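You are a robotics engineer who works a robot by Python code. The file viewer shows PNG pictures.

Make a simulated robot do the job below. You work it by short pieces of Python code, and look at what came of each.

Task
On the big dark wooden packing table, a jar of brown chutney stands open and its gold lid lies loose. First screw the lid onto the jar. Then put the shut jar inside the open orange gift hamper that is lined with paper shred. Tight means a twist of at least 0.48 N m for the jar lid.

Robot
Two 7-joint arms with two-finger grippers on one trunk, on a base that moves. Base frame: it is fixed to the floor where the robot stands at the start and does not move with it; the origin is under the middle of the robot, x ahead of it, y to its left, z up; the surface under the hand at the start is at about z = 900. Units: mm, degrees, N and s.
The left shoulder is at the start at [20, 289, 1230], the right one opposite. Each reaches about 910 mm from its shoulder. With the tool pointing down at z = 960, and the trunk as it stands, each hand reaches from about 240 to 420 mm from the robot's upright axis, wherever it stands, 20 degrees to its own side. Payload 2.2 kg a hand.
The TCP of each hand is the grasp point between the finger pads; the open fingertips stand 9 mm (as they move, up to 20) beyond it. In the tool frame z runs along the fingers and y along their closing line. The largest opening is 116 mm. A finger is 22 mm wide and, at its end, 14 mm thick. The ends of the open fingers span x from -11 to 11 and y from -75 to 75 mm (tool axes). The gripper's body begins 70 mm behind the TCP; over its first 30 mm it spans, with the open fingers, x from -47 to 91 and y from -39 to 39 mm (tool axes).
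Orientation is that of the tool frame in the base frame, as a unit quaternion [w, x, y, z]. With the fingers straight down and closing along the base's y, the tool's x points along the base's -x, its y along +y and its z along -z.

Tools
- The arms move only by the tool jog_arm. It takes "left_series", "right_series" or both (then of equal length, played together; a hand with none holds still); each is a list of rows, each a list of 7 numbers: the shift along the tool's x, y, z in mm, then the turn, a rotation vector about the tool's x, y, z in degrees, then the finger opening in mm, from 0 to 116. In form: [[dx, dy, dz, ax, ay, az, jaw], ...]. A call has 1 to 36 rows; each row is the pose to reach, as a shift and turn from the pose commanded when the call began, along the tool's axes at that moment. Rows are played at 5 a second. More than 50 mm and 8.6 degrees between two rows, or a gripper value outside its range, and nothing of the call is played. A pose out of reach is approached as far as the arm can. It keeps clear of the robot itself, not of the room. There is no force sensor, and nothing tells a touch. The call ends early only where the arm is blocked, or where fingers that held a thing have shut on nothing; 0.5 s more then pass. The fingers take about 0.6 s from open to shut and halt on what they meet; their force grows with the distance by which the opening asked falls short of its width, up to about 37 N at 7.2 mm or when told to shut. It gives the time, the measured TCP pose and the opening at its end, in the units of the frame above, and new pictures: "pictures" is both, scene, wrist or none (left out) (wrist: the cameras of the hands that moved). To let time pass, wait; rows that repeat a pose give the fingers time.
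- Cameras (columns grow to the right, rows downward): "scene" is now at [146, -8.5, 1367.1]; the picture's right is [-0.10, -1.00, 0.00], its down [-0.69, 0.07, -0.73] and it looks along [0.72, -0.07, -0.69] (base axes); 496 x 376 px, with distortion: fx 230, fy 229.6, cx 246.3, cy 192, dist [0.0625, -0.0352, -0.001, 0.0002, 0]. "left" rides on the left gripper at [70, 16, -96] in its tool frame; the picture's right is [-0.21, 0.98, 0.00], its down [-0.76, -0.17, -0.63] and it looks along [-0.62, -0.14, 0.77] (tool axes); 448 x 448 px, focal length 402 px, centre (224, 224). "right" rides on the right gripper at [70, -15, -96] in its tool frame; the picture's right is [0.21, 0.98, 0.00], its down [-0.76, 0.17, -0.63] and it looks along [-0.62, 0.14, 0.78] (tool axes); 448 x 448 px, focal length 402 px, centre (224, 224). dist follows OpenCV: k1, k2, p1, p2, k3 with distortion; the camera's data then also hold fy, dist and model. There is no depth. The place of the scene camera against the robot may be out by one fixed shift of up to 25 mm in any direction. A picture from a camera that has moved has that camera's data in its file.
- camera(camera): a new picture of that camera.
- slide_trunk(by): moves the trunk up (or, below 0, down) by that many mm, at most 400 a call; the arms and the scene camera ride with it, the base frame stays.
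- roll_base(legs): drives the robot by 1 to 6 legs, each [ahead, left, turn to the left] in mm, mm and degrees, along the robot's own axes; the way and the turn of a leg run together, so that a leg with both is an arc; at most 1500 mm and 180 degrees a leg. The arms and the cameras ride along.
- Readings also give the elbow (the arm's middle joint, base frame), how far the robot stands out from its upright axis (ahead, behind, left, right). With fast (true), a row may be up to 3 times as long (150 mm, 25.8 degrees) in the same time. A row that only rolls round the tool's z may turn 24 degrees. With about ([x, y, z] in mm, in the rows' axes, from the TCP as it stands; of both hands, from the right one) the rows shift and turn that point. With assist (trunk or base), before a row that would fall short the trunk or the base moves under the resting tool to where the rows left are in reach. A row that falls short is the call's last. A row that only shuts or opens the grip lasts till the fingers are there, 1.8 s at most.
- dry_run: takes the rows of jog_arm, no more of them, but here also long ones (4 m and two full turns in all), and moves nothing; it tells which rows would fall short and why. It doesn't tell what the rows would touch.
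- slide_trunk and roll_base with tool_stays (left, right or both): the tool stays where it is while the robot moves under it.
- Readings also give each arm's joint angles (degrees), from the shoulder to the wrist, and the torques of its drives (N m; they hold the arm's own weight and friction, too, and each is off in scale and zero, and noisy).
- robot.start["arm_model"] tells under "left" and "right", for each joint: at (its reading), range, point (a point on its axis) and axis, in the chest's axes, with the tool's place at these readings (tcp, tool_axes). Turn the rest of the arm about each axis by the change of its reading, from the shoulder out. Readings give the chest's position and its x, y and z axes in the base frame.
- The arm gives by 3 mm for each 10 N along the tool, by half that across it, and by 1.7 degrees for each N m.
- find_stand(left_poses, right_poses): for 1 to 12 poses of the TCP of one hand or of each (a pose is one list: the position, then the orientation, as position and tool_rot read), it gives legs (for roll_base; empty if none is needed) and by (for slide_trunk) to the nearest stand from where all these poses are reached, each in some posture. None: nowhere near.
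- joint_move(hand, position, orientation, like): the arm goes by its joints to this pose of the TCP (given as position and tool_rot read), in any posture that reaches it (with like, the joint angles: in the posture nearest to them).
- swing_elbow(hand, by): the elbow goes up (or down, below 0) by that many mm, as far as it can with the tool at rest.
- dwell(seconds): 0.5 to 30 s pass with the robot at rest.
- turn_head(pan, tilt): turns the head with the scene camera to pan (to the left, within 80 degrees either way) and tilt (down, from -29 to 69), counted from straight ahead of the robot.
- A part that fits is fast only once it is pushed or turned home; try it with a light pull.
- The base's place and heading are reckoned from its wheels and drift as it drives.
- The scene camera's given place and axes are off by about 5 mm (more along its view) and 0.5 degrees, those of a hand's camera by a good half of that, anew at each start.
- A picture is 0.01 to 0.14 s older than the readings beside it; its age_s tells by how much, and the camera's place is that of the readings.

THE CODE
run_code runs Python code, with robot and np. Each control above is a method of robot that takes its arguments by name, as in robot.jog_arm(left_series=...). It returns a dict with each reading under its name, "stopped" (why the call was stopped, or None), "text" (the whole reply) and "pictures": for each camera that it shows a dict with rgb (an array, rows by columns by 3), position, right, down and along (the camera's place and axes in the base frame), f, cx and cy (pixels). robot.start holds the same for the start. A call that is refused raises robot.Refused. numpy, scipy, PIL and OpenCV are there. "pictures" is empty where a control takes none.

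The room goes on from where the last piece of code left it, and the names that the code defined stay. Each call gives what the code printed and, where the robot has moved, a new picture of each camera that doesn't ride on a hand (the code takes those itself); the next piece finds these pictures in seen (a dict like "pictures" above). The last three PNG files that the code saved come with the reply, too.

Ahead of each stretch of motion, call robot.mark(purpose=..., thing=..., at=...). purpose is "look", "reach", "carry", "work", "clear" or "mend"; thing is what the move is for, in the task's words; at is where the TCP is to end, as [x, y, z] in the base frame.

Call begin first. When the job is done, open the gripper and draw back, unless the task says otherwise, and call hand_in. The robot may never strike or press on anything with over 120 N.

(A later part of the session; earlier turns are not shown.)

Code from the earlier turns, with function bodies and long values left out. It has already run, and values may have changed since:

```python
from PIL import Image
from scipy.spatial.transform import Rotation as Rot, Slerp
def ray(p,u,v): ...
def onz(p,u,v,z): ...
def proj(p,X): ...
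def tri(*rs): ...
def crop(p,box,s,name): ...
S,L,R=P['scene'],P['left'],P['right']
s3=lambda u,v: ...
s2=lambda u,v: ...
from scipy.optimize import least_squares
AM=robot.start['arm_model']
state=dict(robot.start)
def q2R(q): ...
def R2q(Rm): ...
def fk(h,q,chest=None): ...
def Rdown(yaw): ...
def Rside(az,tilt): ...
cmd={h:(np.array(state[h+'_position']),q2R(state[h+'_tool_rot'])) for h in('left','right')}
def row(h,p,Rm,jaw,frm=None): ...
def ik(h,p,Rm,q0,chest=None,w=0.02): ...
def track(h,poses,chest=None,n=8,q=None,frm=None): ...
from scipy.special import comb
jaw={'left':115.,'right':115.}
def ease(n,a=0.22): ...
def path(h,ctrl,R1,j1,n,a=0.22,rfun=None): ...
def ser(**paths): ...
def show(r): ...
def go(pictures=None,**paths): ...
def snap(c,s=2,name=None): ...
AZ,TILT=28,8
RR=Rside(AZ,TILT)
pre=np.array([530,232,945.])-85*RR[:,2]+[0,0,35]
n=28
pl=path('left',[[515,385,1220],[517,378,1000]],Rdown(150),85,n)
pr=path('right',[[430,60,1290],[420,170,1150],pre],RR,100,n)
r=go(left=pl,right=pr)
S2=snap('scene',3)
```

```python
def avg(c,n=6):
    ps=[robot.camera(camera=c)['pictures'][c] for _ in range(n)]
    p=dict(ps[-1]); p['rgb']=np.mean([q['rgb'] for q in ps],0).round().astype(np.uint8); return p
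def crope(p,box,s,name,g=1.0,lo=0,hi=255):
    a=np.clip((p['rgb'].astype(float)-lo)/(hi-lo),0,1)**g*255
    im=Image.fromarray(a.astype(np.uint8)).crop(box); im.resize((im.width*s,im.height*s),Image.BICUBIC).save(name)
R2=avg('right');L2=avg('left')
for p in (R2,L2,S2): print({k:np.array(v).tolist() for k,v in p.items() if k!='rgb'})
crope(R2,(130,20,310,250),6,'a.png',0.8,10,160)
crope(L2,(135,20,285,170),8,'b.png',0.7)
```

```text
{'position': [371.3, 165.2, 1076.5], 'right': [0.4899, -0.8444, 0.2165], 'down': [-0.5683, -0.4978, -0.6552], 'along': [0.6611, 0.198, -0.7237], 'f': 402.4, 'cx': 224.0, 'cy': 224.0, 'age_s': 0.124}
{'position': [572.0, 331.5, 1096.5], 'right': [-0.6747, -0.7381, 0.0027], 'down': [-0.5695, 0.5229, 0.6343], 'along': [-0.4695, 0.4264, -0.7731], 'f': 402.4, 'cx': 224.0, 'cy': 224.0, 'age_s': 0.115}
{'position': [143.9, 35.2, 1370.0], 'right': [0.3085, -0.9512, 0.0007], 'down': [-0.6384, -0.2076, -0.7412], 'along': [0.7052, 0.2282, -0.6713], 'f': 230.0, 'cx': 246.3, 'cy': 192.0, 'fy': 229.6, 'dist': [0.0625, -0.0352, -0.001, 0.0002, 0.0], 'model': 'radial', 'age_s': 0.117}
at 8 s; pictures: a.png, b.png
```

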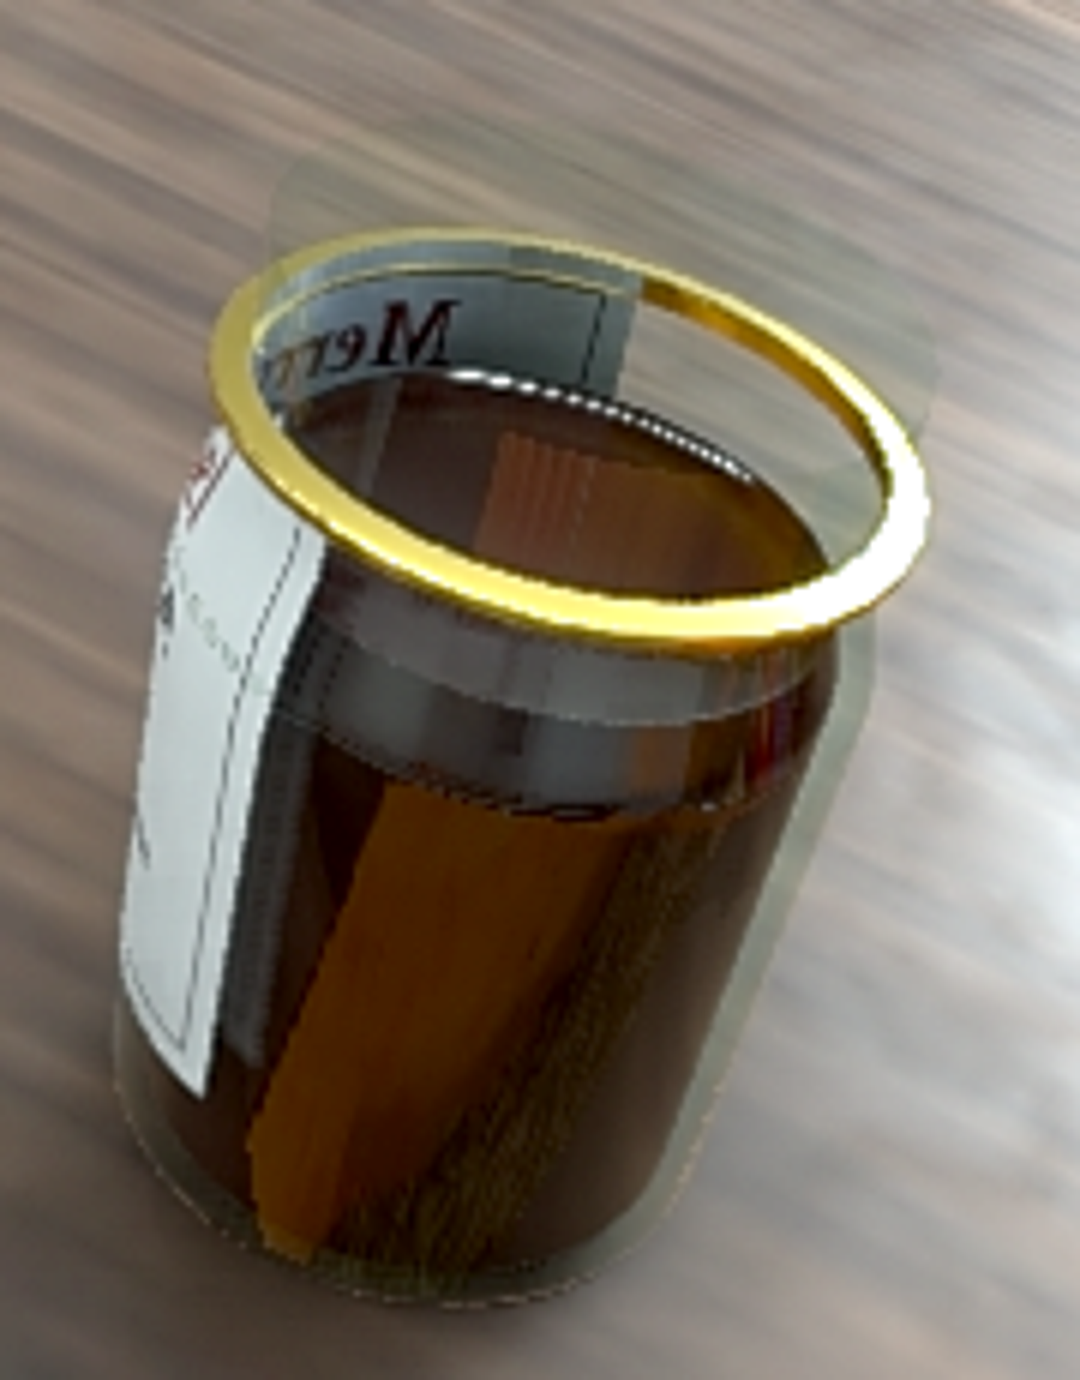

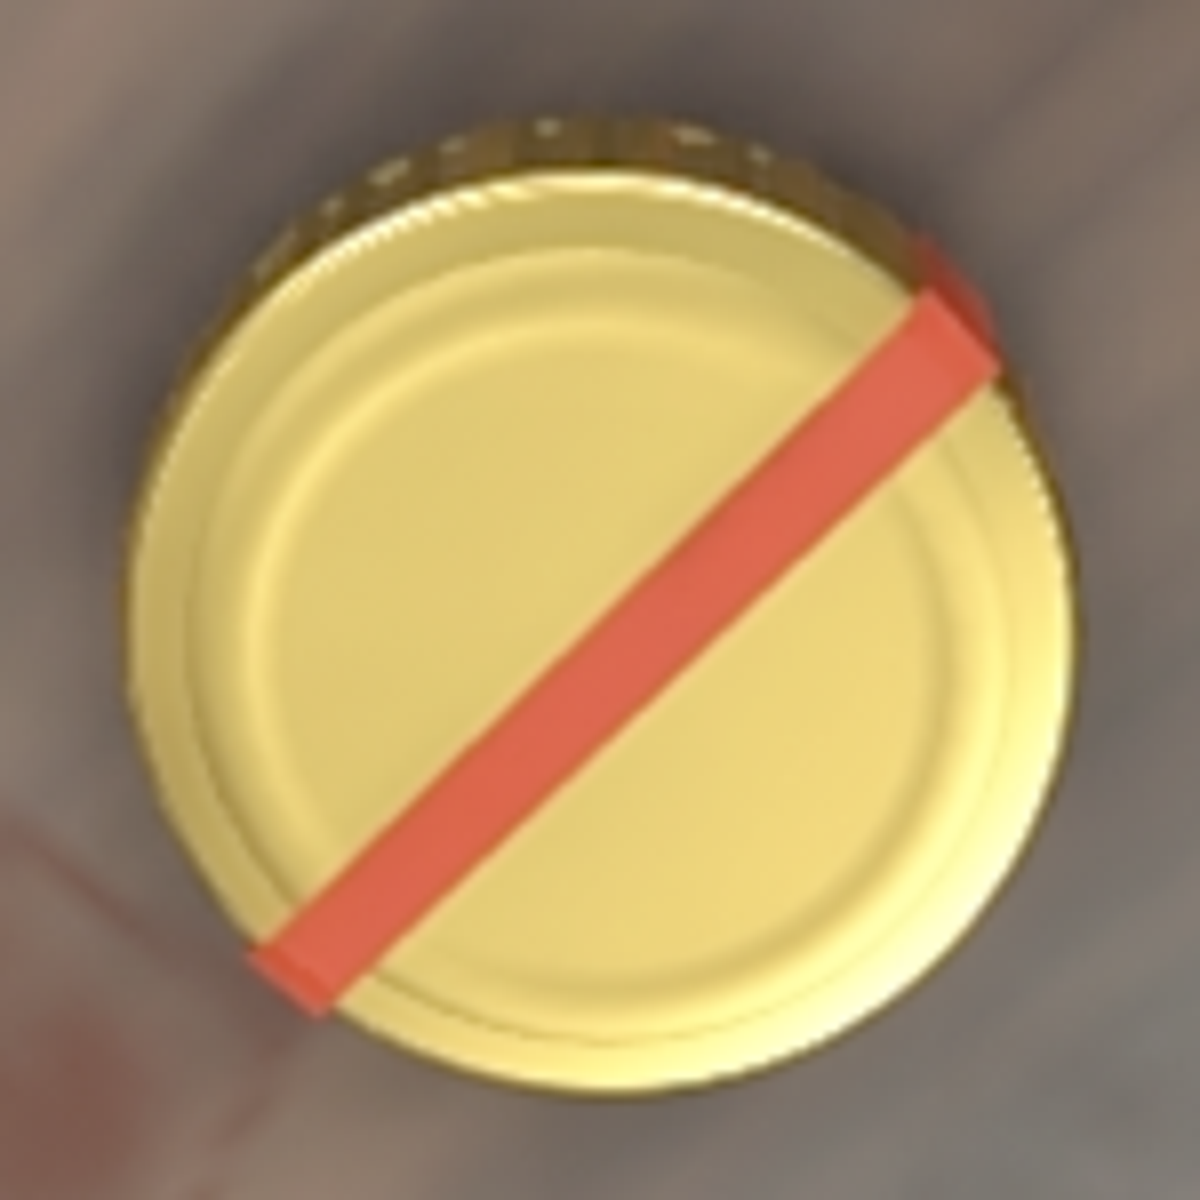

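```python
def cp(pts,x0,y0,s): return [((u+.5)/s-.5+x0,(v+.5)/s-.5+y0) for u,v in pts]
def fitc(views,x0,fixz=None,fixr=None):
    def f(x):
        z=x[2] if fixz is None else fixz; r=x[3] if fixr is None else fixr
        return np.array([np.linalg.norm(onz(p,u,v,z)[:2]-x[:2])-r for p,pts in views for u,v in pts])
    s=least_squares(f,x0); x=s.x.copy()
    if fixz is not None:x[2]=fixz
    if fixr is not None:x[3]=fixr
    return x,round(float(np.sqrt(np.mean(s.fun**2))),2)
ringR=cp([(210,360),(235,292),(330,240),(450,226),(600,246),(750,303),(870,395),(932,500),(900,585),(820,632),(700,651),(550,634),(400,580),(280,497),(228,430)],130,20,6)
ringL=cp([(123,430),(150,335),(210,282),(280,266),(370,290),(440,352),(478,450),(460,540),(400,603),(320,626),(230,602),(155,530)],100,0,6)
ring,e=fitc([(R2,ringR),(L,ringL)],[530,232,980,27]);print('ring',ring,e)
for z in (970,975,980,985): print(z,fitc([(R2,ringR)],ring,fixz=z),fitc([(L,ringL)],ring,fixz=z))
lidL2=cp([(128,600),(165,430),(280,280),(430,195),(600,168),(780,205),(900,280),(1040,455),(1078,630),(1040,820),(930,975),(780,1070),(610,1098),(430,1065),(220,910),(150,770)],135,20,8)
lidL=cp([(975,55),(1010,115),(1060,153),(1120,167),(1180,150),(1240,105),(1280,50),(1297,5)],100,0,6)
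lid,e=fitc([(L2,lidL2),(L,lidL)],[517,378,912,27]);print('lid',lid,e)
lidR=[s2(*x) for x in [(3,148),(20,152),(40,164),(53,180),(58,195)]]
print('lid+R',fitc([(L2,lidL2),(R2,lidR)],lid))
for z in (908,912,916,920): print(z,fitc([(L2,lidL2)],lid,fixz=z),fitc([(L,lidL)],lid,fixz=z))
print('dot',tri(ray(R2,*s2(853,270)),ray(L,*s2(271,431))),tri(ray(R2,*s2(853,270)),ray(R,*s2(643,445))))
print('flap',tri(ray(R2,*s2(843,69)),ray(L,*s2(421,641)),ray(R,*s2(590,658))))
# profile of the jar: for rays, radius against height about the axis
def prof(p,uv,c,zs): return np.array([np.linalg.norm(onz(p,*uv,z)[:2]-c[:2]) for z in zs])
zs=np.arange(896,1000,4.)
print(zs)
for n_,uv in dict(neck_far=(600,125),neck_farL=(330,140),neck_L=(270,215),neck_R=(938,365),neck_near=(620,480),base_near=(400,1300),base_l=(125,1110),sideL=(140,760),sideR=(790,930),shoulder=(520,808)).items():
    print(n_,prof(R2,cp([uv],130,20,6)[0],ring,zs))
print('lid bottom',prof(L2,cp([(600,115)],135,20,8)[0],fitc([(L2,lidL2)],lid,fixz=914)[0],np.arange(896,916,2.)))
```

```text
ring [535.9 232.5 980.1  29.4] 1.75
970 (array([551.8, 241.4, 970. ,  32.8]), 0.49) (array([540.4, 227.7, 970. ,  29.7]), 0.17)
975 (array([543.3, 237.8, 975. ,  31.2]), 0.46) (array([538.9, 229. , 975. ,  29.4]), 0.17)
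980 (array([534.9, 234.2, 980. ,  29.7]), 0.44) (array([537.4, 230.3, 980. ,  29. ]), 0.17)
985 (array([526.4, 230.7, 985. ,  28.2]), 0.42) (array([535.9, 231.5, 985. ,  28.6]), 0.17)
lid [517.1 384.9 911.4  27.7] 4.07
lid+R (array([516.9, 390.8, 906.1,  29.1]), 1.32)
908 (array([517.9, 389.6, 908. ,  29. ]), 0.17) (array([512.9, 378.4, 908. ,  28.7]), 0.25)
912 (array([519. , 388.4, 912. ,  28.4]), 0.16) (array([512.1, 378. , 912. ,  28.5]), 0.25)
916 (array([520.2, 387.2, 916. ,  27.8]), 0.16) (array([511.3, 377.6, 916. ,  28.3]), 0.24)
920 (array([521.3, 385.9, 920. ,  27.2]), 0.16) (array([510.5, 377.2, 920. ,  28. ]), 0.24)
dot (array([753.8, 121.6, 903.1]), [0.7, 0.7]) (array([757.3, 123.5, 902.7]), [2.2, 2.2])
flap (array([1028.9,  173. ,  903.9]), [2.9, 4.3, 4.5])
[896. 900. 904. 908. 912. 916. 920. 924. 928. 932. 936. 940. 944. 948. 952. 956. 960. 964. 968. 972. 976. 980. 984. 988. 992. 996.]
neck_far [256.8 247.2 237.5 227.9 218.3 208.7 199.  189.4 179.8 170.2 160.5 150.9 141.3 131.7 122.1 112.5 102.8  93.2  83.6  74.   64.4  54.8  45.3  35.7  26.3  17. ]
neck_farL [228.2 219.3 210.5 201.6 192.7 183.9 175.  166.2 157.4 148.5 139.7 131.  122.2 113.5 104.8  96.1  87.5  79.   70.5  62.2  54.1  46.3  39.   32.6  27.5  24.7]
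neck_L [198.9 190.8 182.6 174.5 166.3 158.2 150.1 142.  133.9 125.8 117.8 109.8 101.8  93.9  86.1  78.3  70.7  63.2  55.9  48.9  42.4  36.6  31.9  28.9  28.   29.5]
neck_R [208.9 200.4 192.  183.5 175.1 166.7 158.3 149.9 141.5 133.1 124.7 116.4 108.1  99.8  91.5  83.4  75.2  67.2  59.3  51.6  44.2  37.3  31.1  26.3  23.7  24. ]
neck_near [140.6 133.6 126.5 119.5 112.4 105.4  98.3  91.3  84.2  77.2  70.1  63.1  56.   49.   41.9  34.9  27.8  20.8  13.8   7.    2.5   7.9  14.8  21.8  28.8  35.9]
base_near [ 21.8  25.3  28.7  32.2  35.6  39.1  42.5  46.   49.4  52.9  56.3  59.8  63.2  66.7  70.2  73.6  77.1  80.5  84.   87.4  90.9  94.4  97.8 101.3 104.7 108.2]
base_l [ 30.6  30.9  31.7  32.9  34.6  36.5  38.8  41.3  44.   46.8  49.8  52.9  56.1  59.4  62.7  66.1  69.6  73.1  76.6  80.2  83.8  87.4  91.   94.7  98.3 102. ]
sideL [65.8 61.4 57.2 53.1 49.1 45.5 42.1 39.1 36.6 34.7 33.5 33.  33.3 34.4 36.2 38.6 41.5 44.8 48.4 52.3 56.4 60.6 65.  69.5 74.  78.6]
sideR [62.1 57.6 53.2 48.9 44.8 41.  37.4 34.3 31.6 29.7 28.5 28.2 28.8 30.3 32.6 35.4 38.7 42.4 46.3 50.5 54.8 59.3 63.8 68.4 73.1 77.9]
shoulder [59.7 54.4 49.2 43.9 38.6 33.4 28.1 22.9 17.6 12.4  7.2  2.2  3.7  8.8 14.1 19.3 24.6 29.8 35.1 40.3 45.6 50.9 56.1 61.4 66.6 71.9]
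lid bottom [26.4 26.9 27.4 27.9 28.4 28.9 29.4 29.9 30.4 30.9]
at 8 s; pictures: none, as the robot has not moved
```

```python
def grid(p,box,s,g=0.8,step=10):
    a=(p['rgb']/255.)**g*255
    im=Image.fromarray(a.astype(np.uint8)).crop(box); a=np.array(im.resize((im.width*s,im.height*s),Image.BICUBIC))
    return a
def pair(p,b1,b2,s,name,g=0.8):
    Image.fromarray(np.hstack([grid(p,b1,s,g),grid(p,b2,s,g)])).save(name)
pair(L2,(10,165,110,335),(340,110,440,280),7,'a.png')
pair(R2,(0,105,80,295),(368,170,448,360),7,'b.png',0.6)
```

```text
at 8 s; pictures: a.png, b.png
```

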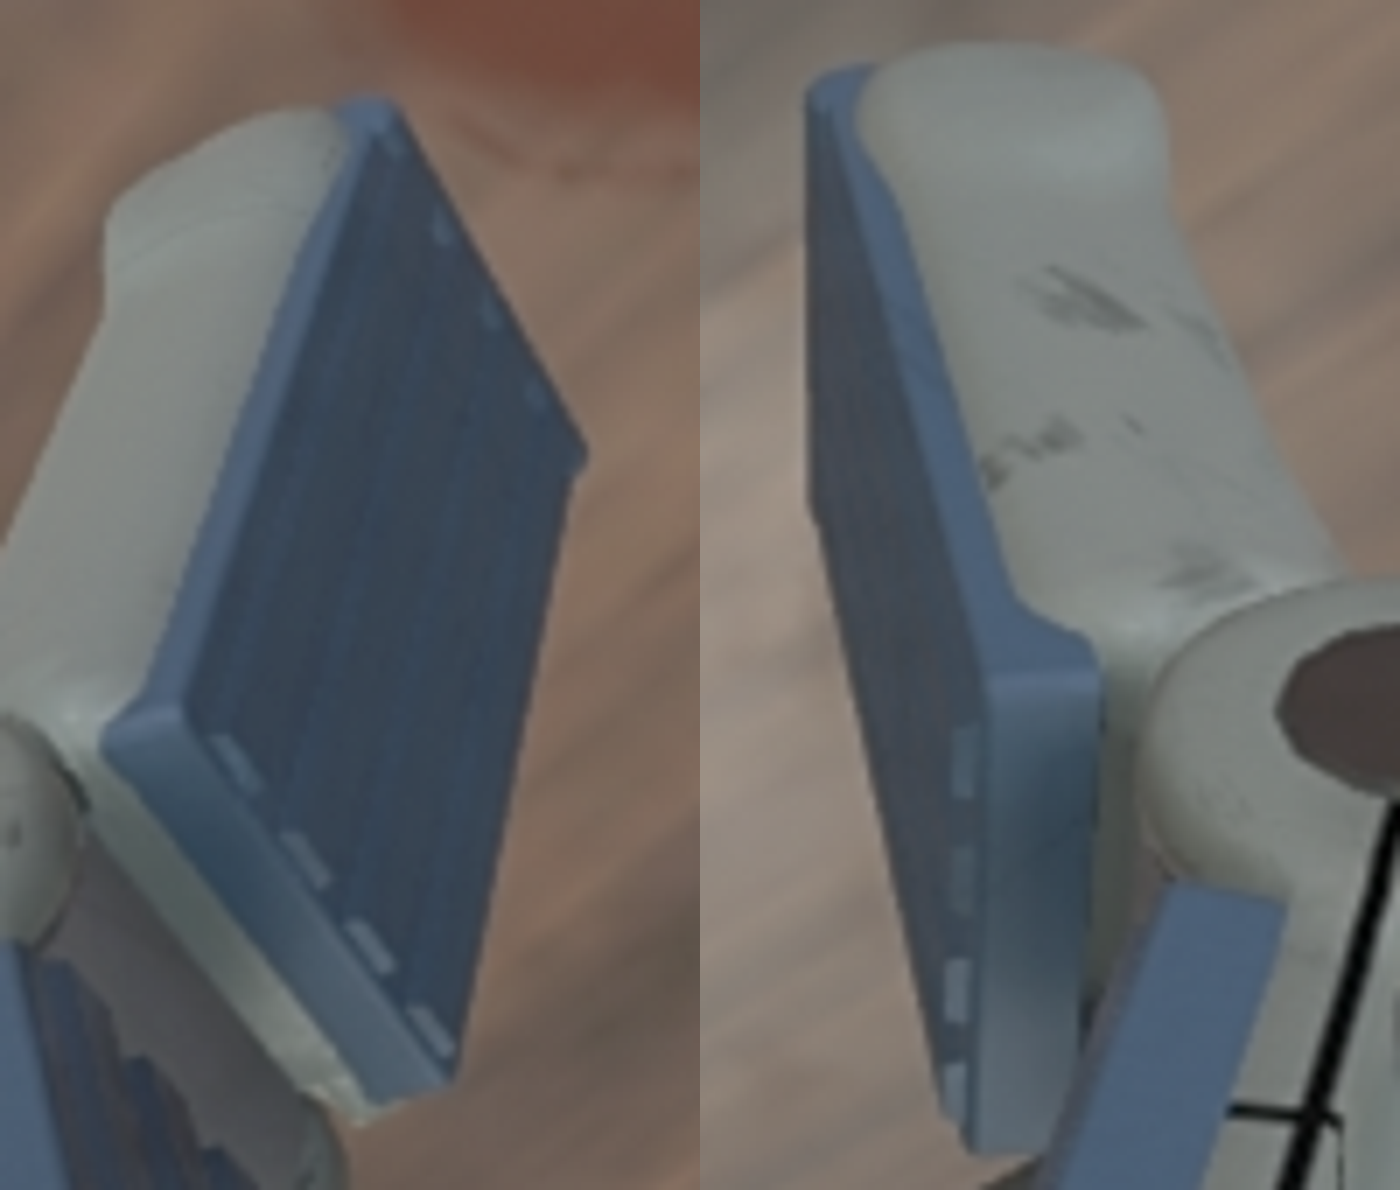

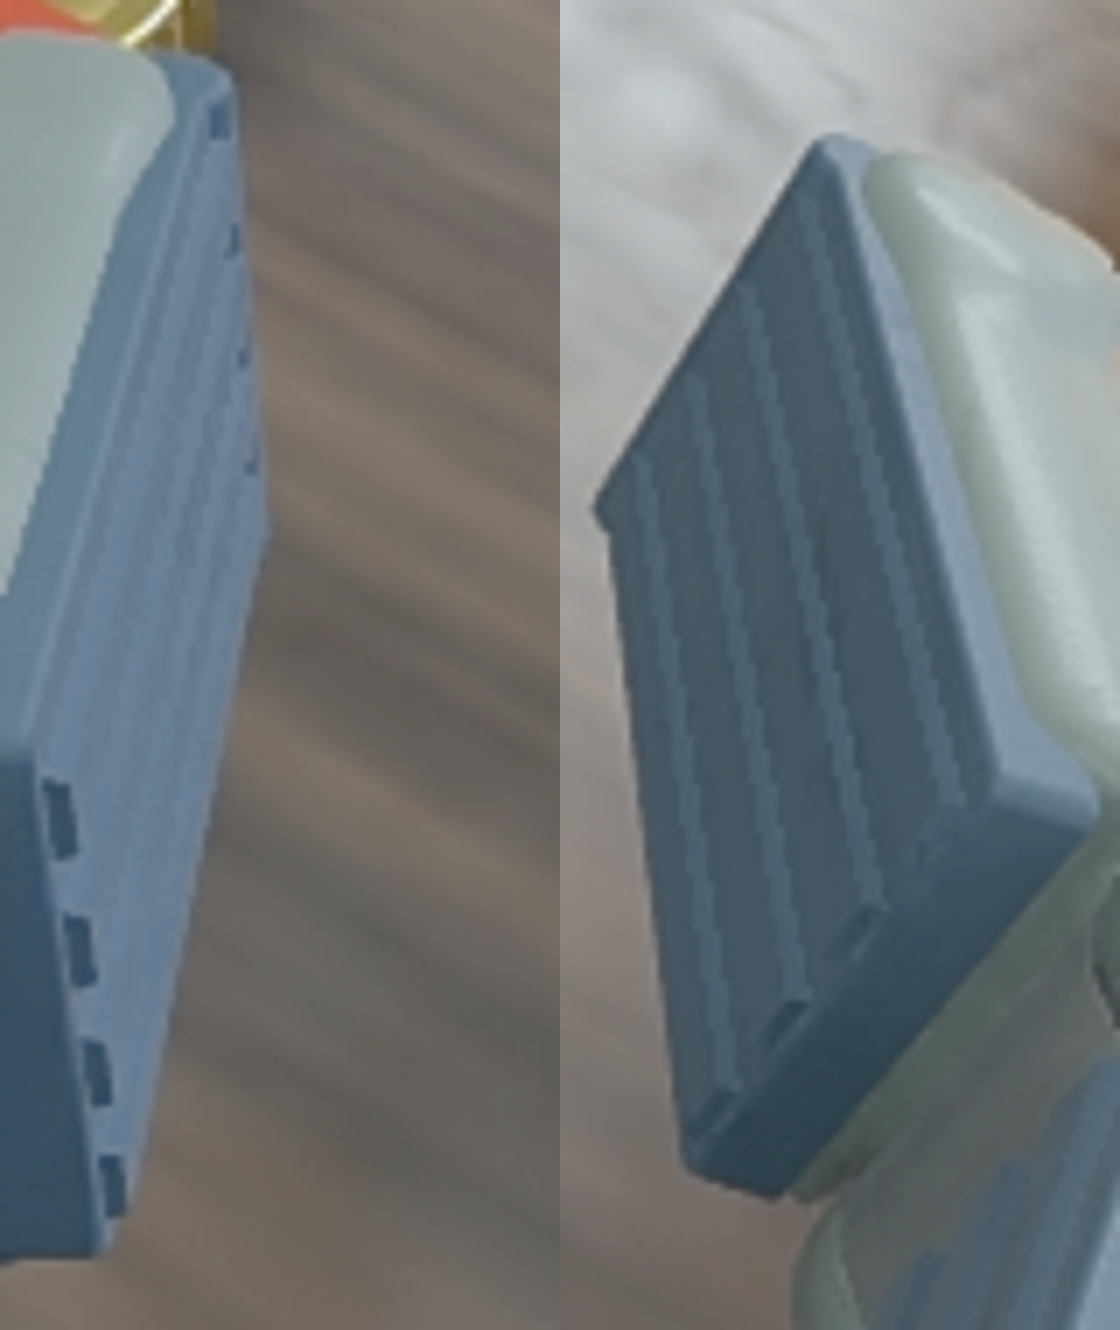

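```python
def axes(p): return np.stack([p['right'],p['down'],p['along']],1)
def orth(M): u,_,vt=np.linalg.svd(M); return u@vt
mount0={'left':(np.array([70,16,-96.]),orth(q2R(state['left_tool_rot']).T@axes(L2)+Rdown(0).T@axes(L))),
        'right':(np.array([70,-15,-96.]),orth(q2R(state['right_tool_rot']).T@axes(R2)+Rdown(0).T@axes(R)))}
def camT(pos,A): return dict(position=pos,right=A[:,0],down=A[:,1],along=A[:,2],f=402.4,cx=223.5,cy=223.5)
# order: tip +x, tip -x, root +x, root -x ; finger -y then finger +y
obs={'left':(cp([(385,100),(588,455),(182,712),(455,1085)],10,165,7)+cp([(108,85),(110,510),(287,682),(268,1150)],340,110,7),85.),
     'right':(cp([(232,78),(270,535),(30,752),(112,1255)],0,105,7)+cp([(262,135),(33,512),(438,782),(125,1170)],368,170,7),99.5)}
mount={}
for h,(uv,w) in obs.items():
    p0,A0=mount0[h]
    def f(x):
        c=camT(p0+x[:3],Rot.from_rotvec(x[3:6],degrees=True).as_matrix()@A0)
        hw,zt,zr,ww=x[6:]
        X=[[sx*hw,sy*ww/2,z] for sy in(-1,1) for z in (zt,zr) for sx in (1,-1)]
        return np.r_[(proj(c,X)-uv).ravel()/0.9,x[:3]/2.5,x[3:6]/0.3,(ww-w)/0.7,(hw-11)/0.5]
    s=least_squares(f,[0,0,0,0,0,0,11,15,-20,w]); sd=np.sqrt(np.diag(np.linalg.inv(s.jac.T@s.jac)))
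    print(h,np.round(s.x,2).tolist(),'\n sd',np.round(sd,2).tolist(),'\n res',s.fun[:16])
    mount[h]=(p0+s.x[:3],Rot.from_rotvec(s.x[3:6],degrees=True).as_matrix()@A0)
def wcam(h,p,Rm,img=None):
    c=camT(np.array(p)+Rm@mount[h][0],Rm@mount[h][1]); 
    if img is not None: c['rgb']=img['rgb']
    return c
def recal(h,pic):
    Rm=orth(axes(pic))@mount0[h][1].T; p=np.array(pic['position'])-Rm@mount0[h][0]
    return wcam(h,p,Rm,pic),p
for name,f_ in (('pic',lambda h,pic,pose:recal(h,pic)[0]),('cmd',lambda h,pic,pose:wcam(h,*pose,pic))):
    Lc=f_('left',L,(robot.start['left_position'],Rdown(0)));L2c=f_('left',L2,cmd['left']);R2c=f_('right',R2,cmd['right']);Rc=f_('right',R,(robot.start['right_position'],Rdown(0)))
    print(name,'ring',fitc([(R2c,ringR),(Lc,ringL)],ring),'lid',fitc([(L2c,lidL2),(Lc,lidL)],lid),fitc([(L2c,lidL2),(R2c,lidR)],lid))
    for z in (910,914,918):print(z,fitc([(L2c,lidL2)],lid,fixz=z),fitc([(Lc,lidL)],lid,fixz=z))
    for z in (975,980,985):print(z,fitc([(R2c,ringR)],ring,fixz=z),fitc([(Lc,ringL)],ring,fixz=z))
    print('dot',tri(ray(R2c,*s2(853,270)),ray(Lc,*s2(271,431)),ray(Rc,*s2(643,445))))
```

```text
left [2.12, 4.44, -0.0, 0.52, -2.62, 0.55, 10.93, 6.32, -29.08, 84.79] 
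 sd [0.68, 0.51, 2.5, 0.18, 0.25, 0.17, 0.14, 2.68, 2.58, 0.67] 
 res [ 6.1  1.9  6.9  1.3 -6.8 -1.2 -3.8 -3.5 -7.8  3.9 -6.5  4.5  6.2 -2.   5.4 -2.9]
right [3.02, -3.66, -0.0, -1.59, -4.78, -1.29, 11.27, -4.98, -37.31, 99.21] 
 sd [0.6, 0.51, 2.5, 0.17, 0.24, 0.17, 0.13, 2.62, 2.55, 0.68] 
 res [ 13.4   7.5  12.8   9.7 -12.1  -4.3  -9.   -6.5  -8.7   4.4 -12.2   1.   11.1  -0.9   6.   -7.6]
pic ring (array([559.4, 229.8, 950.9,  33.1]), 6.82) lid (array([526.4, 374.4, 958.9,  22.3]), 1.08) (array([503.8, 398.4, 886.1,  34.4]), 3.27)
910 (array([510.4, 391.8, 910. ,  29.7]), 0.38) (array([534.3, 378.3, 910. ,  28.8]), 0.26)
914 (array([511.7, 390.4, 914. ,  29.1]), 0.37) (array([533.3, 377.9, 914. ,  28.5]), 0.25)
918 (array([513.1, 389. , 918. ,  28.4]), 0.36) (array([532.3, 377.6, 918. ,  28.3]), 0.25)
975 (array([519.7, 223.6, 975. ,  26.3]), 1.01) (array([557.1, 227. , 975. ,  30.2]), 0.36)
980 (array([512.5, 220.9, 980. ,  25.1]), 0.96) (array([555.4, 228.4, 980. ,  29.8]), 0.36)
985 (array([505.3, 218.3, 985. ,  23.8]), 0.91) (array([553.6, 229.7, 985. ,  29.4]), 0.35)
dot (array([773. , 121.2, 912.9]), [43.8, 6.8, 42.2])
cmd ring (array([557. , 229.4, 953.5,  32.5]), 6.29) lid (array([524. , 373.5, 955.7,  22.9]), 1.1) (array([503.8, 394. , 890.9,  33.5]), 3.12)
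910 (array([508.9, 389. , 910. ,  29.6]), 0.36) (array([532.1, 378.4, 910. ,  28.9]), 0.26)
914 (array([510.2, 387.6, 914. ,  28.9]), 0.36) (array([531.1, 378. , 914. ,  28.6]), 0.25)
918 (array([511.5, 386.2, 918. ,  28.3]), 0.35) (array([530.1, 377.7, 918. ,  28.4]), 0.25)
975 (array([521. , 224. , 975. ,  26.2]), 0.89) (array([555.1, 226.6, 975. ,  30.2]), 0.35)
980 (array([513.7, 221.3, 980. ,  24.9]), 0.84) (array([553.4, 228. , 980. ,  29.8]), 0.35)
985 (array([506.4, 218.6, 985. ,  23.7]), 0.8) (array([551.6, 229.3, 985. ,  29.5]), 0.34)
dot (array([772.6, 121.8, 913.4]), [43.0, 6.6, 42.8])
at 8 s; pictures: none, as the robot has not moved
```

```python
for h,(uv,w) in obs.items():
    p0,A0=mount0[h]
    def f(x):
        c=camT(p0+x[:3],Rot.from_rotvec(x[3:6],degrees=True).as_matrix()@A0)
        hw,zt,zr,wt,wr=x[6:]
        X=[[sx*hw,sy*ww/2,z] for sy in(-1,1) for z,ww in ((zt,wt),(zr,wr)) for sx in (1,-1)]
        return np.r_[(proj(c,X)-uv).ravel()/0.9,x[:3]/2.5,x[3:6]/0.3,((wt+wr)/2-w)/3,(hw-11)/0.3]
    s=least_squares(f,[0,0,0,0,0,0,11,15,-20,w,w]); sd=np.sqrt(np.diag(np.linalg.inv(s.jac.T@s.jac)))
    print(h,np.round(s.x,2).tolist(),'\n sd',np.round(sd,2).tolist(),'\n res',s.fun[:16])
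    mount[h]=(p0+s.x[:3],Rot.from_rotvec(s.x[3:6],degrees=True).as_matrix()@A0)
for name,f_ in (('pic',lambda h,pic,pose:recal(h,pic)[0]),('cmd',lambda h,pic,pose:wcam(h,*pose,pic))):
    Lc=f_('left',L,(robot.start['left_position'],Rdown(0)));L2c=f_('left',L2,cmd['left']);R2c=f_('right',R2,cmd['right']);Rc=f_('right',R,(robot.start['right_position'],Rdown(0)))
    print(name,'ring',fitc([(R2c,ringR),(Lc,ringL)],ring),'lid',fitc([(L2c,lidL2),(Lc,lidL)],lid),fitc([(L2c,lidL2),(R2c,lidR)],lid))
    for z in (910,914,918):print(z,fitc([(L2c,lidL2)],lid,fixz=z),fitc([(Lc,lidL)],lid,fixz=z))
    for z in (975,980,985):print(z,fitc([(R2c,ringR)],ring,fixz=z),fitc([(Lc,ringL)],ring,fixz=z))
    print('dot',tri(ray(R2c,*s2(853,270)),ray(Lc,*s2(271,431)),ray(Rc,*s2(643,445))))
```

```text
left [-0.38, 2.34, 0.0, -0.38, -0.19, -0.02, 10.84, 13.75, -26.29, 91.55, 81.87] 
 sd [1.33, 0.58, 2.5, 0.18, 0.27, 0.16, 0.21, 3.36, 2.87, 1.79, 1.57] 
 res [ 1.   0.5 -0.3 -0.1 -0.5 -0.6  0.   0.2 -0.  -0.   0.5 -0.1 -0.3 -0.2  0.   0.5]
right [-2.07, 0.51, 0.0, -0.03, -0.15, -0.11, 10.98, 7.06, -32.9, 110.56, 93.09] 
 sd [1.24, 0.52, 2.5, 0.16, 0.27, 0.15, 0.2, 3.2, 2.77, 2.04, 1.68] 
 res [-0.   0.1  0.   1.   0.2 -1.1 -0.2  0.5 -0.4  0.7  0.7 -1.8 -0.2  0.4 -0.1  0.4]
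pic ring (array([540.9, 234.9, 974. ,  30.1]), 0.91) lid (array([515.6, 385.2, 911.8,  28.4]), 0.72) (array([513.6, 388.3, 905.1,  29.4]), 0.83)
910 (array([515.4, 386.4, 910. ,  28.8]), 0.18) (array([515.2, 384.2, 910. ,  28.7]), 0.24)
914 (array([516.6, 385.2, 914. ,  28.2]), 0.18) (array([514.3, 383.8, 914. ,  28.5]), 0.24)
918 (array([517.7, 384. , 918. ,  27.6]), 0.17) (array([513.5, 383.4, 918. ,  28.2]), 0.24)
975 (array([538.7, 234.7, 975. ,  30.3]), 0.38) (array([541.2, 234.4, 975. ,  29.4]), 0.18)
980 (array([530.3, 231.1, 980. ,  28.8]), 0.36) (array([539.7, 235.7, 980. ,  29. ]), 0.18)
985 (array([521.9, 227.6, 985. ,  27.3]), 0.34) (array([538.2, 236.9, 985. ,  28.6]), 0.17)
dot (array([760.2, 124.5, 900.5]), [5.7, 1.4, 5.7])
cmd ring (array([538.7, 234.3, 975.9,  29.7]), 0.55) lid (array([513.2, 384.5, 907.7,  29. ]), 0.21) (array([513.4, 384.1, 909.7,  28.6]), 0.81)
910 (array([513.8, 383.7, 910. ,  28.7]), 0.17) (array([512.9, 384.4, 910. ,  28.8]), 0.24)
914 (array([515. , 382.5, 914. ,  28.1]), 0.17) (array([512.1, 383.9, 914. ,  28.5]), 0.24)
918 (array([516.1, 381.3, 918. ,  27.4]), 0.16) (array([511.3, 383.5, 918. ,  28.3]), 0.24)
975 (array([540.1, 235. , 975. ,  30.3]), 0.53) (array([539.1, 234. , 975. ,  29.4]), 0.17)
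980 (array([531.5, 231.4, 980. ,  28.8]), 0.5) (array([537.6, 235.2, 980. ,  29.1]), 0.17)
985 (array([523. , 227.8, 985. ,  27.2]), 0.47) (array([536.1, 236.5, 985. ,  28.7]), 0.17)
dot (array([759.4, 124.9, 901.3]), [4.8, 2.6, 6.4])
at 8 s; pictures: none, as the robot has not moved
```

```python
ring=fitc([(R2c,ringR),(Lc,ringL)],ring)[0]
zs=np.arange(982,992,1.);print(zs)
for n_,uv in dict(neck_far=(600,125),neck_farL=(330,140),neck_L=(270,215),neck_R=(938,365),neck_near=(620,480)).items(): print(n_,prof(R2c,cp([uv],130,20,6)[0],ring,zs))
zs=np.arange(896,972,4.);print(zs)
for n_,uv in dict(base_near=(400,1300),base_l=(125,1110),sideL=(140,760),sideR=(790,930),shoulder=(520,808)).items(): print(n_,prof(R2c,cp([uv],130,20,6)[0],ring,zs))
RR=Rside(27,10)
gR=np.array([ring[0],ring[1],944.])-3*RR[:,2]
n=9
pr=path('right',[gR-45*RR[:,2],gR],RR,84,n,a=0.3)
pl=path('left',[[513.5,384,975],[513.5,384,928]],Rdown(150),72,n,a=0.3)
print(gR,robot.dry_run(**ser(left=pl,right=pr))['text'])
track('right',[(w[0],w[1]) for w in pr[::2]],n=2);
```

```text
[982. 983. 984. 985. 986. 987. 988. 989. 990. 991.]
neck_far [40.9 38.5 36.  33.6 31.2 28.8 26.4 24.  21.6 19.2]
neck_farL [34.7 33.  31.4 29.9 28.5 27.2 26.  25.  24.1 23.5]
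neck_L [28.6 27.8 27.2 26.7 26.4 26.3 26.3 26.5 26.9 27.4]
neck_R [30.4 29.3 28.3 27.5 26.8 26.2 25.8 25.6 25.6 25.7]
neck_near [18.9 20.6 22.4 24.1 25.9 27.6 29.4 31.1 32.9 34.7]
[896. 900. 904. 908. 912. 916. 920. 924. 928. 932. 936. 940. 944. 948. 952. 956. 960. 964. 968.]
base_near [25.9 29.4 32.8 36.3 39.8 43.2 46.7 50.2 53.6 57.1 60.6 64.1 67.5 71.  74.5 78.  81.4 84.9 88.4]
base_l [29.4 30.3 31.7 33.5 35.6 38.  40.6 43.4 46.4 49.5 52.7 56.  59.4 62.8 66.3 69.8 73.4 77.  80.6]
sideL [60.4 56.1 51.9 47.8 44.1 40.6 37.5 35.  33.  31.8 31.4 31.8 33.  35.  37.6 40.7 44.2 48.  52. ]
sideR [58.8 54.4 50.2 46.2 42.4 39.  36.  33.4 31.6 30.5 30.2 30.8 32.3 34.4 37.2 40.4 44.  47.8 51.9]
shoulder [54.6 49.3 44.  38.8 33.5 28.2 22.9 17.7 12.5  7.5  3.5  4.9  9.6 14.7 19.9 25.2 30.4 35.7 41. ]
[536.1 233.  944.5] every row is in reach
right [457.7 193.5 989.9] q [ 73.8  -7.3  69.   97.7 -13.3  80.9 104.8] err 0.0 elbow [ 361.8 -213.3 1120.2] wrist [ 276.2   97.1 1019. ]
right [474.6 201.9 975.2] q [ 72.9  -8.4  68.6  92.7 -13.5  77.4 105.8] err 0.0 elbow [ 358.4 -206.3 1114.8] wrist [ 292.9  106.4 1006. ]
right [499.6 214.5 958.3] q [ 71.8 -10.4  68.3  85.1 -13.5  72.4 107.1] err 0.0 elbow [ 353.1 -194.2 1109. ] wrist [317.7 120.1 991.4]
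right [525.5 227.6 947.2] q [ 71.  -12.7  68.5  77.2 -13.   67.2 107.9] err 0.0 elbow [ 347.5 -179.7 1105.9] wrist [343.4 134.3 982.4]
right [536.1 233.  944.5] q [ 70.8 -13.8  68.6  74.  -12.7  65.  108.1] err 0.0 elbow [ 345.1 -173.3 1105.4] wrist [353.9 140.1 980.6]
at 8 s; pictures: scene
```

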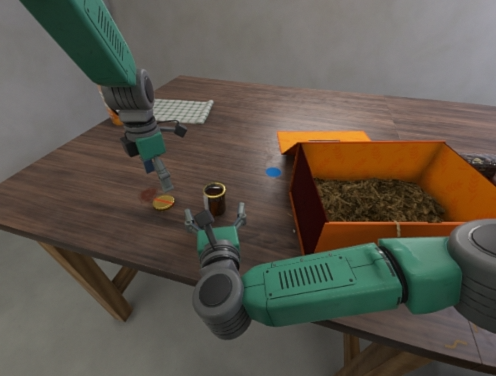

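```python
poseL2=cmd['left'];poseR2=cmd['right']
robot.mark(purpose='reach',thing='jar of brown chutney and gold lid',at=[float(v) for v in gR])
r=go(left=pl,right=pr)
S3=snap('scene',3);L3=snap('left');R3=snap('right');poseL3=cmd['left'];poseR3=cmd['right']
print(recal('left',L3)[1],recal('right',R3)[1])
```

```text
t 10.3 stopped None chest [5.6, 3.4, 1229.5]
left [512.0, 382.6, 928.4] d [-1.5 -1.4  0.4] rot err [0.0, 0.0, -0.02] grip 70.9 q [126.2, 2.4, -12.1, 98.9, 17.4, -28.5, 125.4] tau [22.34, -2.32, -0.85, -4.63, -0.05, -0.04, 0.04] elbow [331.6, 309.1, 1423.6]
right [533.8, 231.1, 944.7] d [-2.3 -1.9  0.2] rot err [0.13, 0.13, 0.17] grip 83.4 q [71.0, -12.8, 68.8, 76.3, -13.1, 66.1, 107.9] tau [19.23, -2.48, 7.41, 2.81, -1.24, 0.14, -0.01] elbow [346.2, -177.8, 1110.1]
[513.6 385.5 927.3] [533.5 231.1 944.7]
at 10 s; pictures: scene, scene.png, left.png, right.png
```

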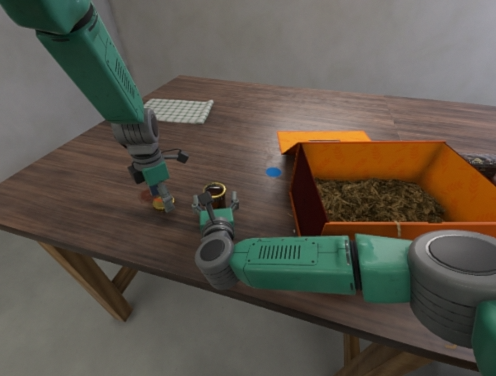

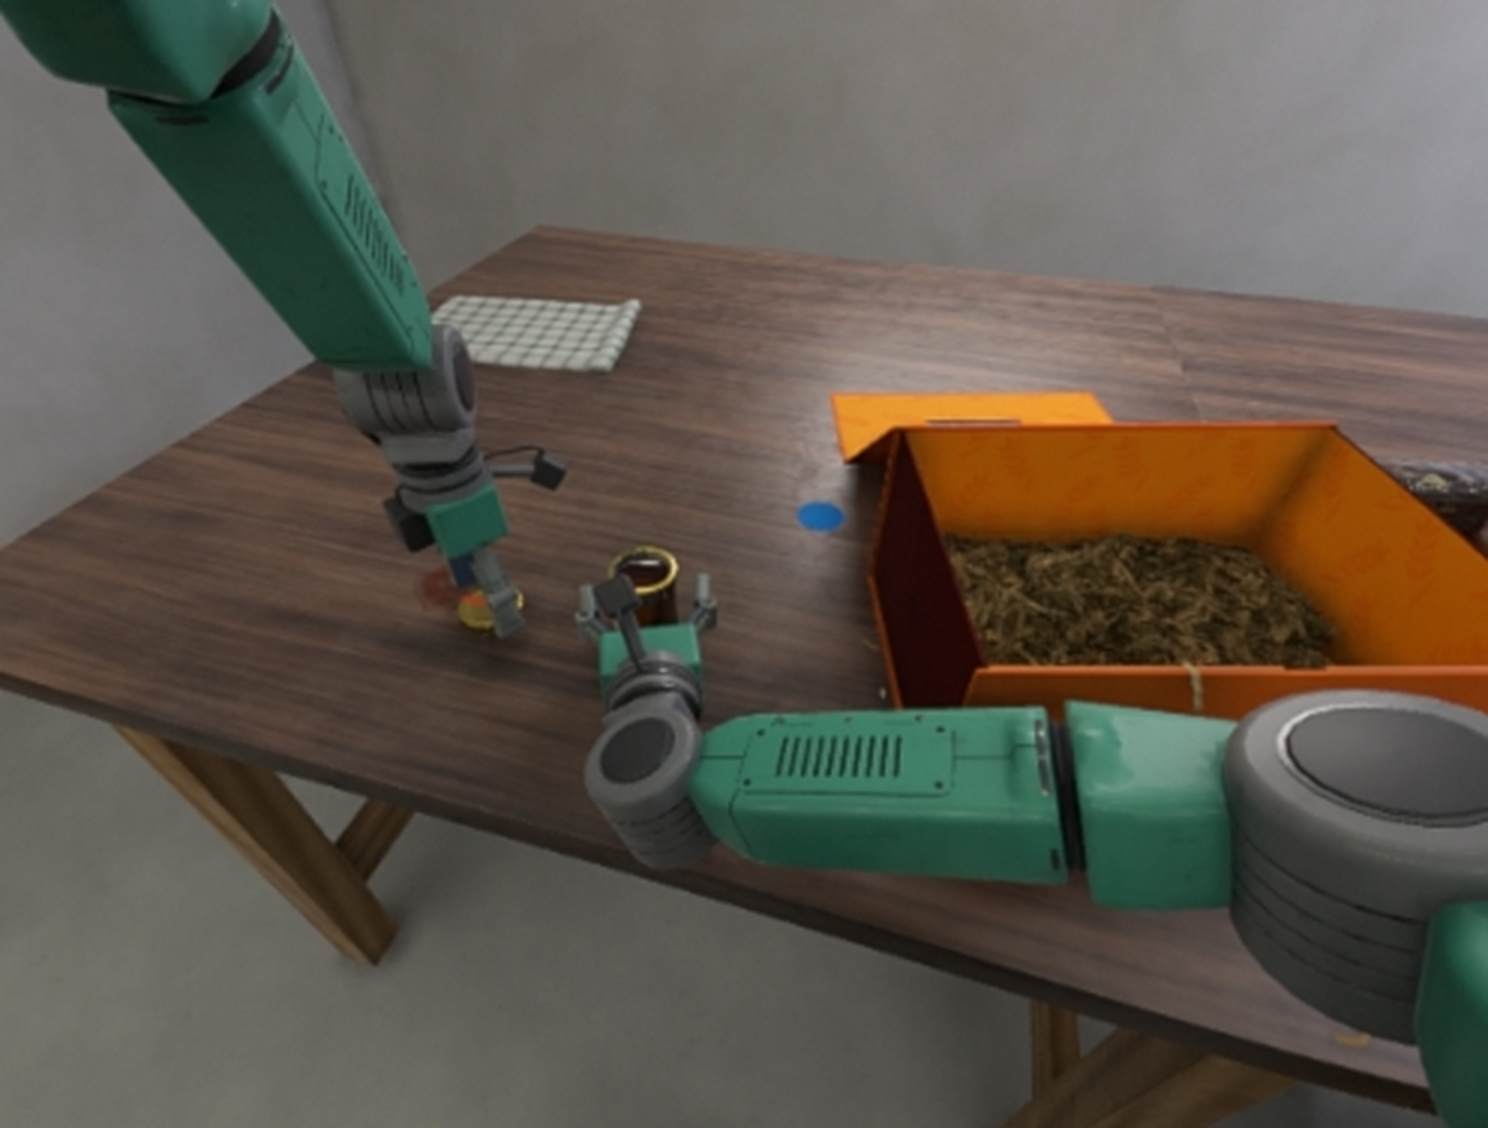

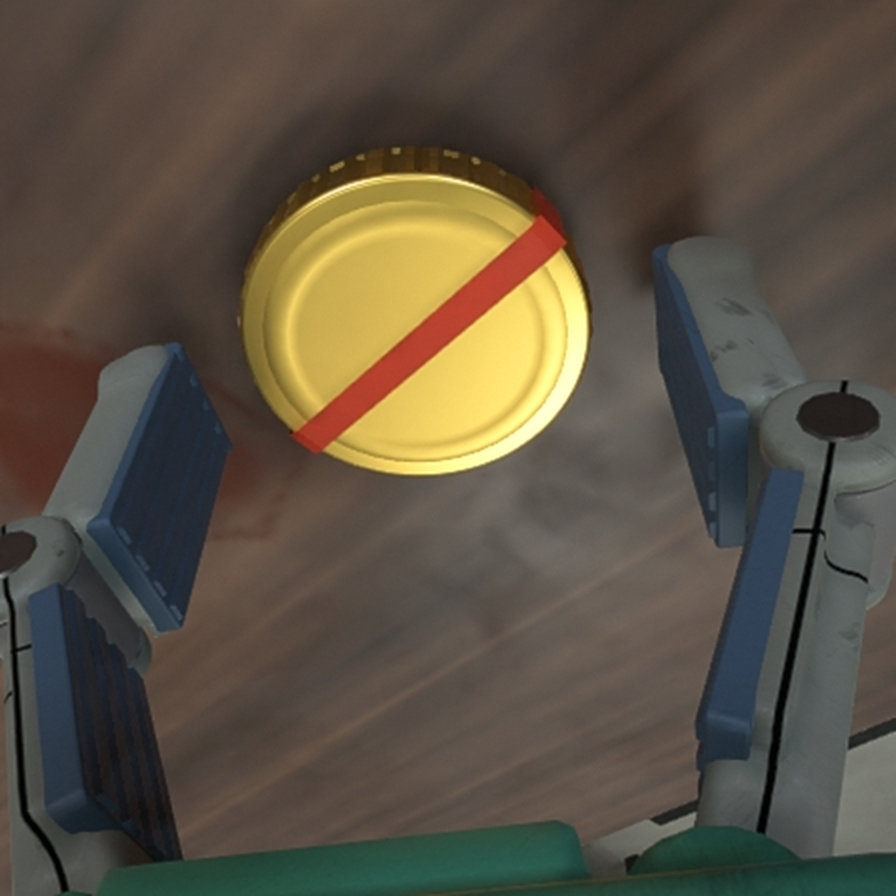

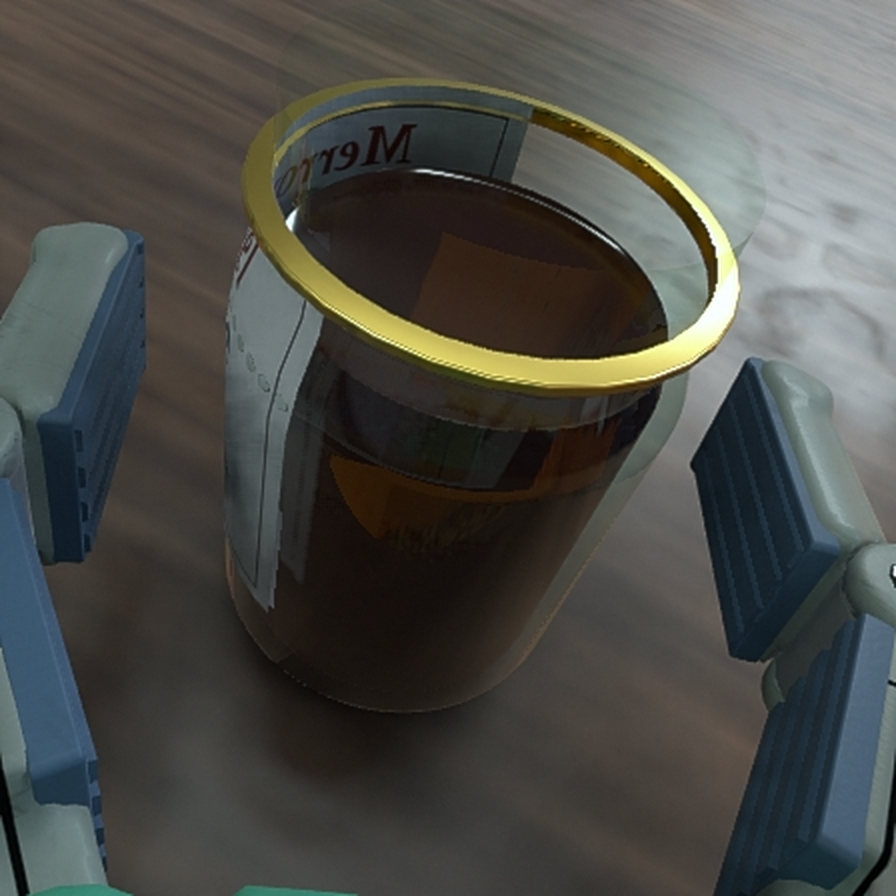

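```python
S2s=lambda pts:[s2(*x) for x in pts]
obs2={'left':[obs['left'],(S2s([(178,343),(232,445),(110,519),(183,625),(653,251),(656,367),(717,402),(719,546)]),71.5)],
      'right':[obs['right'],(S2s([(144,237),(146,362),(72,418),(86,560),(751,358),(691,466),(812,543),(730,654)]),83.7)]}
def calib(h):
    p0,A0=mount0[h]; O=obs2[h]
    def f(x):
        c=camT(p0+x[:3],Rot.from_rotvec(x[3:6],degrees=True).as_matrix()@A0); hw,ln=x[6:8]; res=[]
        for i,(uv,w) in enumerate(O):
            zt,wt,wr=x[8+3*i:11+3*i]; zr=zt-np.sqrt(ln**2-((wt-wr)/2)**2)
            X=[[sx*hw,sy*ww/2,z] for sy in(-1,1) for z,ww in ((zt,wt),(zr,wr)) for sx in (1,-1)]
            res+=list((proj(c,X)-uv).ravel()/0.9)+[((wt+wr)/2-w)/2]
        return np.r_[res,x[:3]/2.0,x[3:6]/0.3,(hw-11)/0.3]
    s=least_squares(f,[0]*6+[11,40]+sum([[15,w,w] for _,w in O],[])); sd=np.sqrt(np.diag(np.linalg.inv(s.jac.T@s.jac)))
    print(h,np.round(s.x,2).tolist(),'\n sd',np.round(sd,2).tolist(),'rms',np.sqrt(np.mean(s.fun**2)))
    mount[h]=(p0+s.x[:3],Rot.from_rotvec(s.x[3:6],degrees=True).as_matrix()@A0)
calib('left');calib('right')
lidL3=S2s([(242,320),(256,262),(300,210),(350,183),(415,172),(480,185),(530,212),(575,262),(591,330),(577,388),(535,438),(480,467),(420,476),(360,468),(275,413),(250,368)])
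ringR3=S2s([(243,180),(256,133),(300,98),(350,82),(410,78),(500,88),(600,121),(680,175),(725,235),(740,290),(722,341),(670,377),(580,394),(480,384),(400,357),(320,308),(265,248)])
Lc=wcam('left',robot.start['left_position'],Rdown(0));L2c=wcam('left',*poseL2);L3c=wcam('left',*poseL3);R2c=wcam('right',*poseR2);R3c=wcam('right',*poseR3)
lid,e=fitc([(L2c,lidL2),(L3c,lidL3)],lid);print('lid',lid,e)
for z in (907,910,913):print(z,fitc([(L2c,lidL2)],lid,fixz=z),fitc([(L3c,lidL3)],lid,fixz=z),fitc([(Lc,lidL)],lid,fixz=z))
zs=np.arange(894,906,1.);print(zs,'\nlid bottom',prof(L3c,s2(410,147),lid,zs))
ring,e=fitc([(R2c,ringR),(R3c,ringR3)],ring);print('ring',ring,e,'in tool',RR.T@(np.r_[ring[:2],944]-gR))
for z in (973,976,979):print(z,fitc([(R2c,ringR)],ring,fixz=z),fitc([(R3c,ringR3)],ring,fixz=z),fitc([(Lc,ringL)],ring,fixz=z))
zs=np.arange(896,972,2.)
print('sides',[prof(R3c,s2(*uv),ring,zs).min() for uv in((225,480),(225,380),(585,565),(640,480))])
zs=np.arange(982,992,1.);print(zs)
for uv in ((766,195),(700,105),(700,263),(276,70)):print(prof(R3c,s2(*uv),ring,zs))
```

```text
left [-1.34, 1.66, 0.0, -0.6, -0.2, -0.05, 10.78, 39.6, 12.12, 90.16, 80.65, 14.26, 74.37, 72.31] 
 sd [0.96, 0.45, 2.0, 0.15, 0.25, 0.14, 0.15, 0.65, 2.56, 1.26, 1.1, 2.58, 1.05, 0.99] rms 1.0206767436300055
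right [-2.86, 0.64, 0.0, -0.0, -0.3, -0.17, 10.83, 40.12, 5.28, 108.88, 91.84, 8.2, 90.54, 81.47] 
 sd [0.86, 0.4, 2.0, 0.13, 0.24, 0.13, 0.14, 0.6, 2.42, 1.37, 1.13, 2.44, 1.15, 1.01] rms 0.6943415633908964
lid [513.6 384.4 910.5  28.6] 0.5
907 (array([512.1, 385. , 907. ,  29.1]), 0.17) (array([512.5, 386.4, 907. ,  29.5]), 0.11) (array([514.5, 385.9, 907. ,  29. ]), 0.24)
910 (array([512.9, 384.1, 910. ,  28.7]), 0.17) (array([513.9, 385.1, 910. ,  28.8]), 0.11) (array([513.9, 385.6, 910. ,  28.8]), 0.24)
913 (array([513.8, 383.2, 913. ,  28.2]), 0.17) (array([515.2, 383.8, 913. ,  28. ]), 0.11) (array([513.3, 385.2, 913. ,  28.6]), 0.24)
[894. 895. 896. 897. 898. 899. 900. 901. 902. 903. 904. 905.] 
lid bottom [26.9 27.3 27.6 27.9 28.3 28.6 28.9 29.3 29.6 30.  30.3 30.6]
ring [535.7 233.  976.3  29.6] 0.45 in tool [-0.6 -0.2 -0.2]
973 (array([541.1, 235.3, 973. ,  30.5]), 0.48) (array([541.2, 234.7, 973. ,  31.6]), 0.34) (array([540.6, 234.6, 973. ,  29.5]), 0.17)
976 (array([536. , 233.1, 976. ,  29.6]), 0.46) (array([536.5, 233.2, 976. ,  29.8]), 0.32) (array([539.7, 235.3, 976. ,  29.3]), 0.17)
979 (array([530.9, 231. , 979. ,  28.6]), 0.45) (array([531.8, 231.8, 979. ,  28.1]), 0.3) (array([538.8, 236. , 979. ,  29.1]), 0.17)
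sides [np.float64(30.75129944060727), np.float64(30.9224904734687), np.float64(30.14159162382032), np.float64(30.075124798133324)]
[982. 983. 984. 985. 986. 987. 988. 989. 990. 991.]
[32.2 30.9 29.7 28.6 27.6 26.8 26.2 25.7 25.4 25.3]
[37.6 35.2 32.9 30.7 28.5 26.4 24.4 22.5 20.7 19.1]
[23.  23.2 23.5 24.  24.5 25.2 26.  26.8 27.8 28.8]
[29.4 28.6 27.9 27.3 26.9 26.6 26.5 26.5 26.7 27.1]
at 10 s; pictures: none, as the robot has not moved
```

```python
robot.mark(purpose='reach',thing='gold lid and jar of brown chutney',at=[514,385,918.5])
pl=path('left',[[514.1,385,918.5]],Rdown(150),65,3,a=0.3)
pl+=[(pl[-1][0],pl[-1][1],j) for j in (57,42,42)]
pr=[(gR,RR,j) for j in (77,70,64,58,45,45)]
r=go(left=pl,right=pr)
L4=snap('left');R4=snap('right');poseL4=cmd['left']
print(recal('left',L4)[1],recal('right',R4)[1])
```

```text
t 12.7 stopped None chest [5.4, 3.5, 1229.5]
left [513.2, 382.9, 920.1] d [-0.9 -2.1  1.6] rot err [-0.22, 0.06, -0.02] grip 53.9 q [124.9, 2.7, -11.9, 98.0, 17.6, -28.3, 125.3] tau [21.79, -2.78, -0.56, -4.57, -0.1, 0.01, 0.04] elbow [336.0, 310.3, 1413.9]
right [533.5, 230.7, 944.8] d [-2.6 -2.3  0.3] rot err [-0.1, 0.41, 0.18] grip 55.1 q [71.1, -12.8, 68.9, 76.4, -12.6, 66.2, 107.6] tau [19.5, -1.86, 7.25, 1.71, -1.28, 0.3, 0.07] elbow [346.2, -177.8, 1110.1]
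[514.8 385.4 920. ] [534.3 231.  946. ]
at 13 s; pictures: scene, left.png, right.png
```

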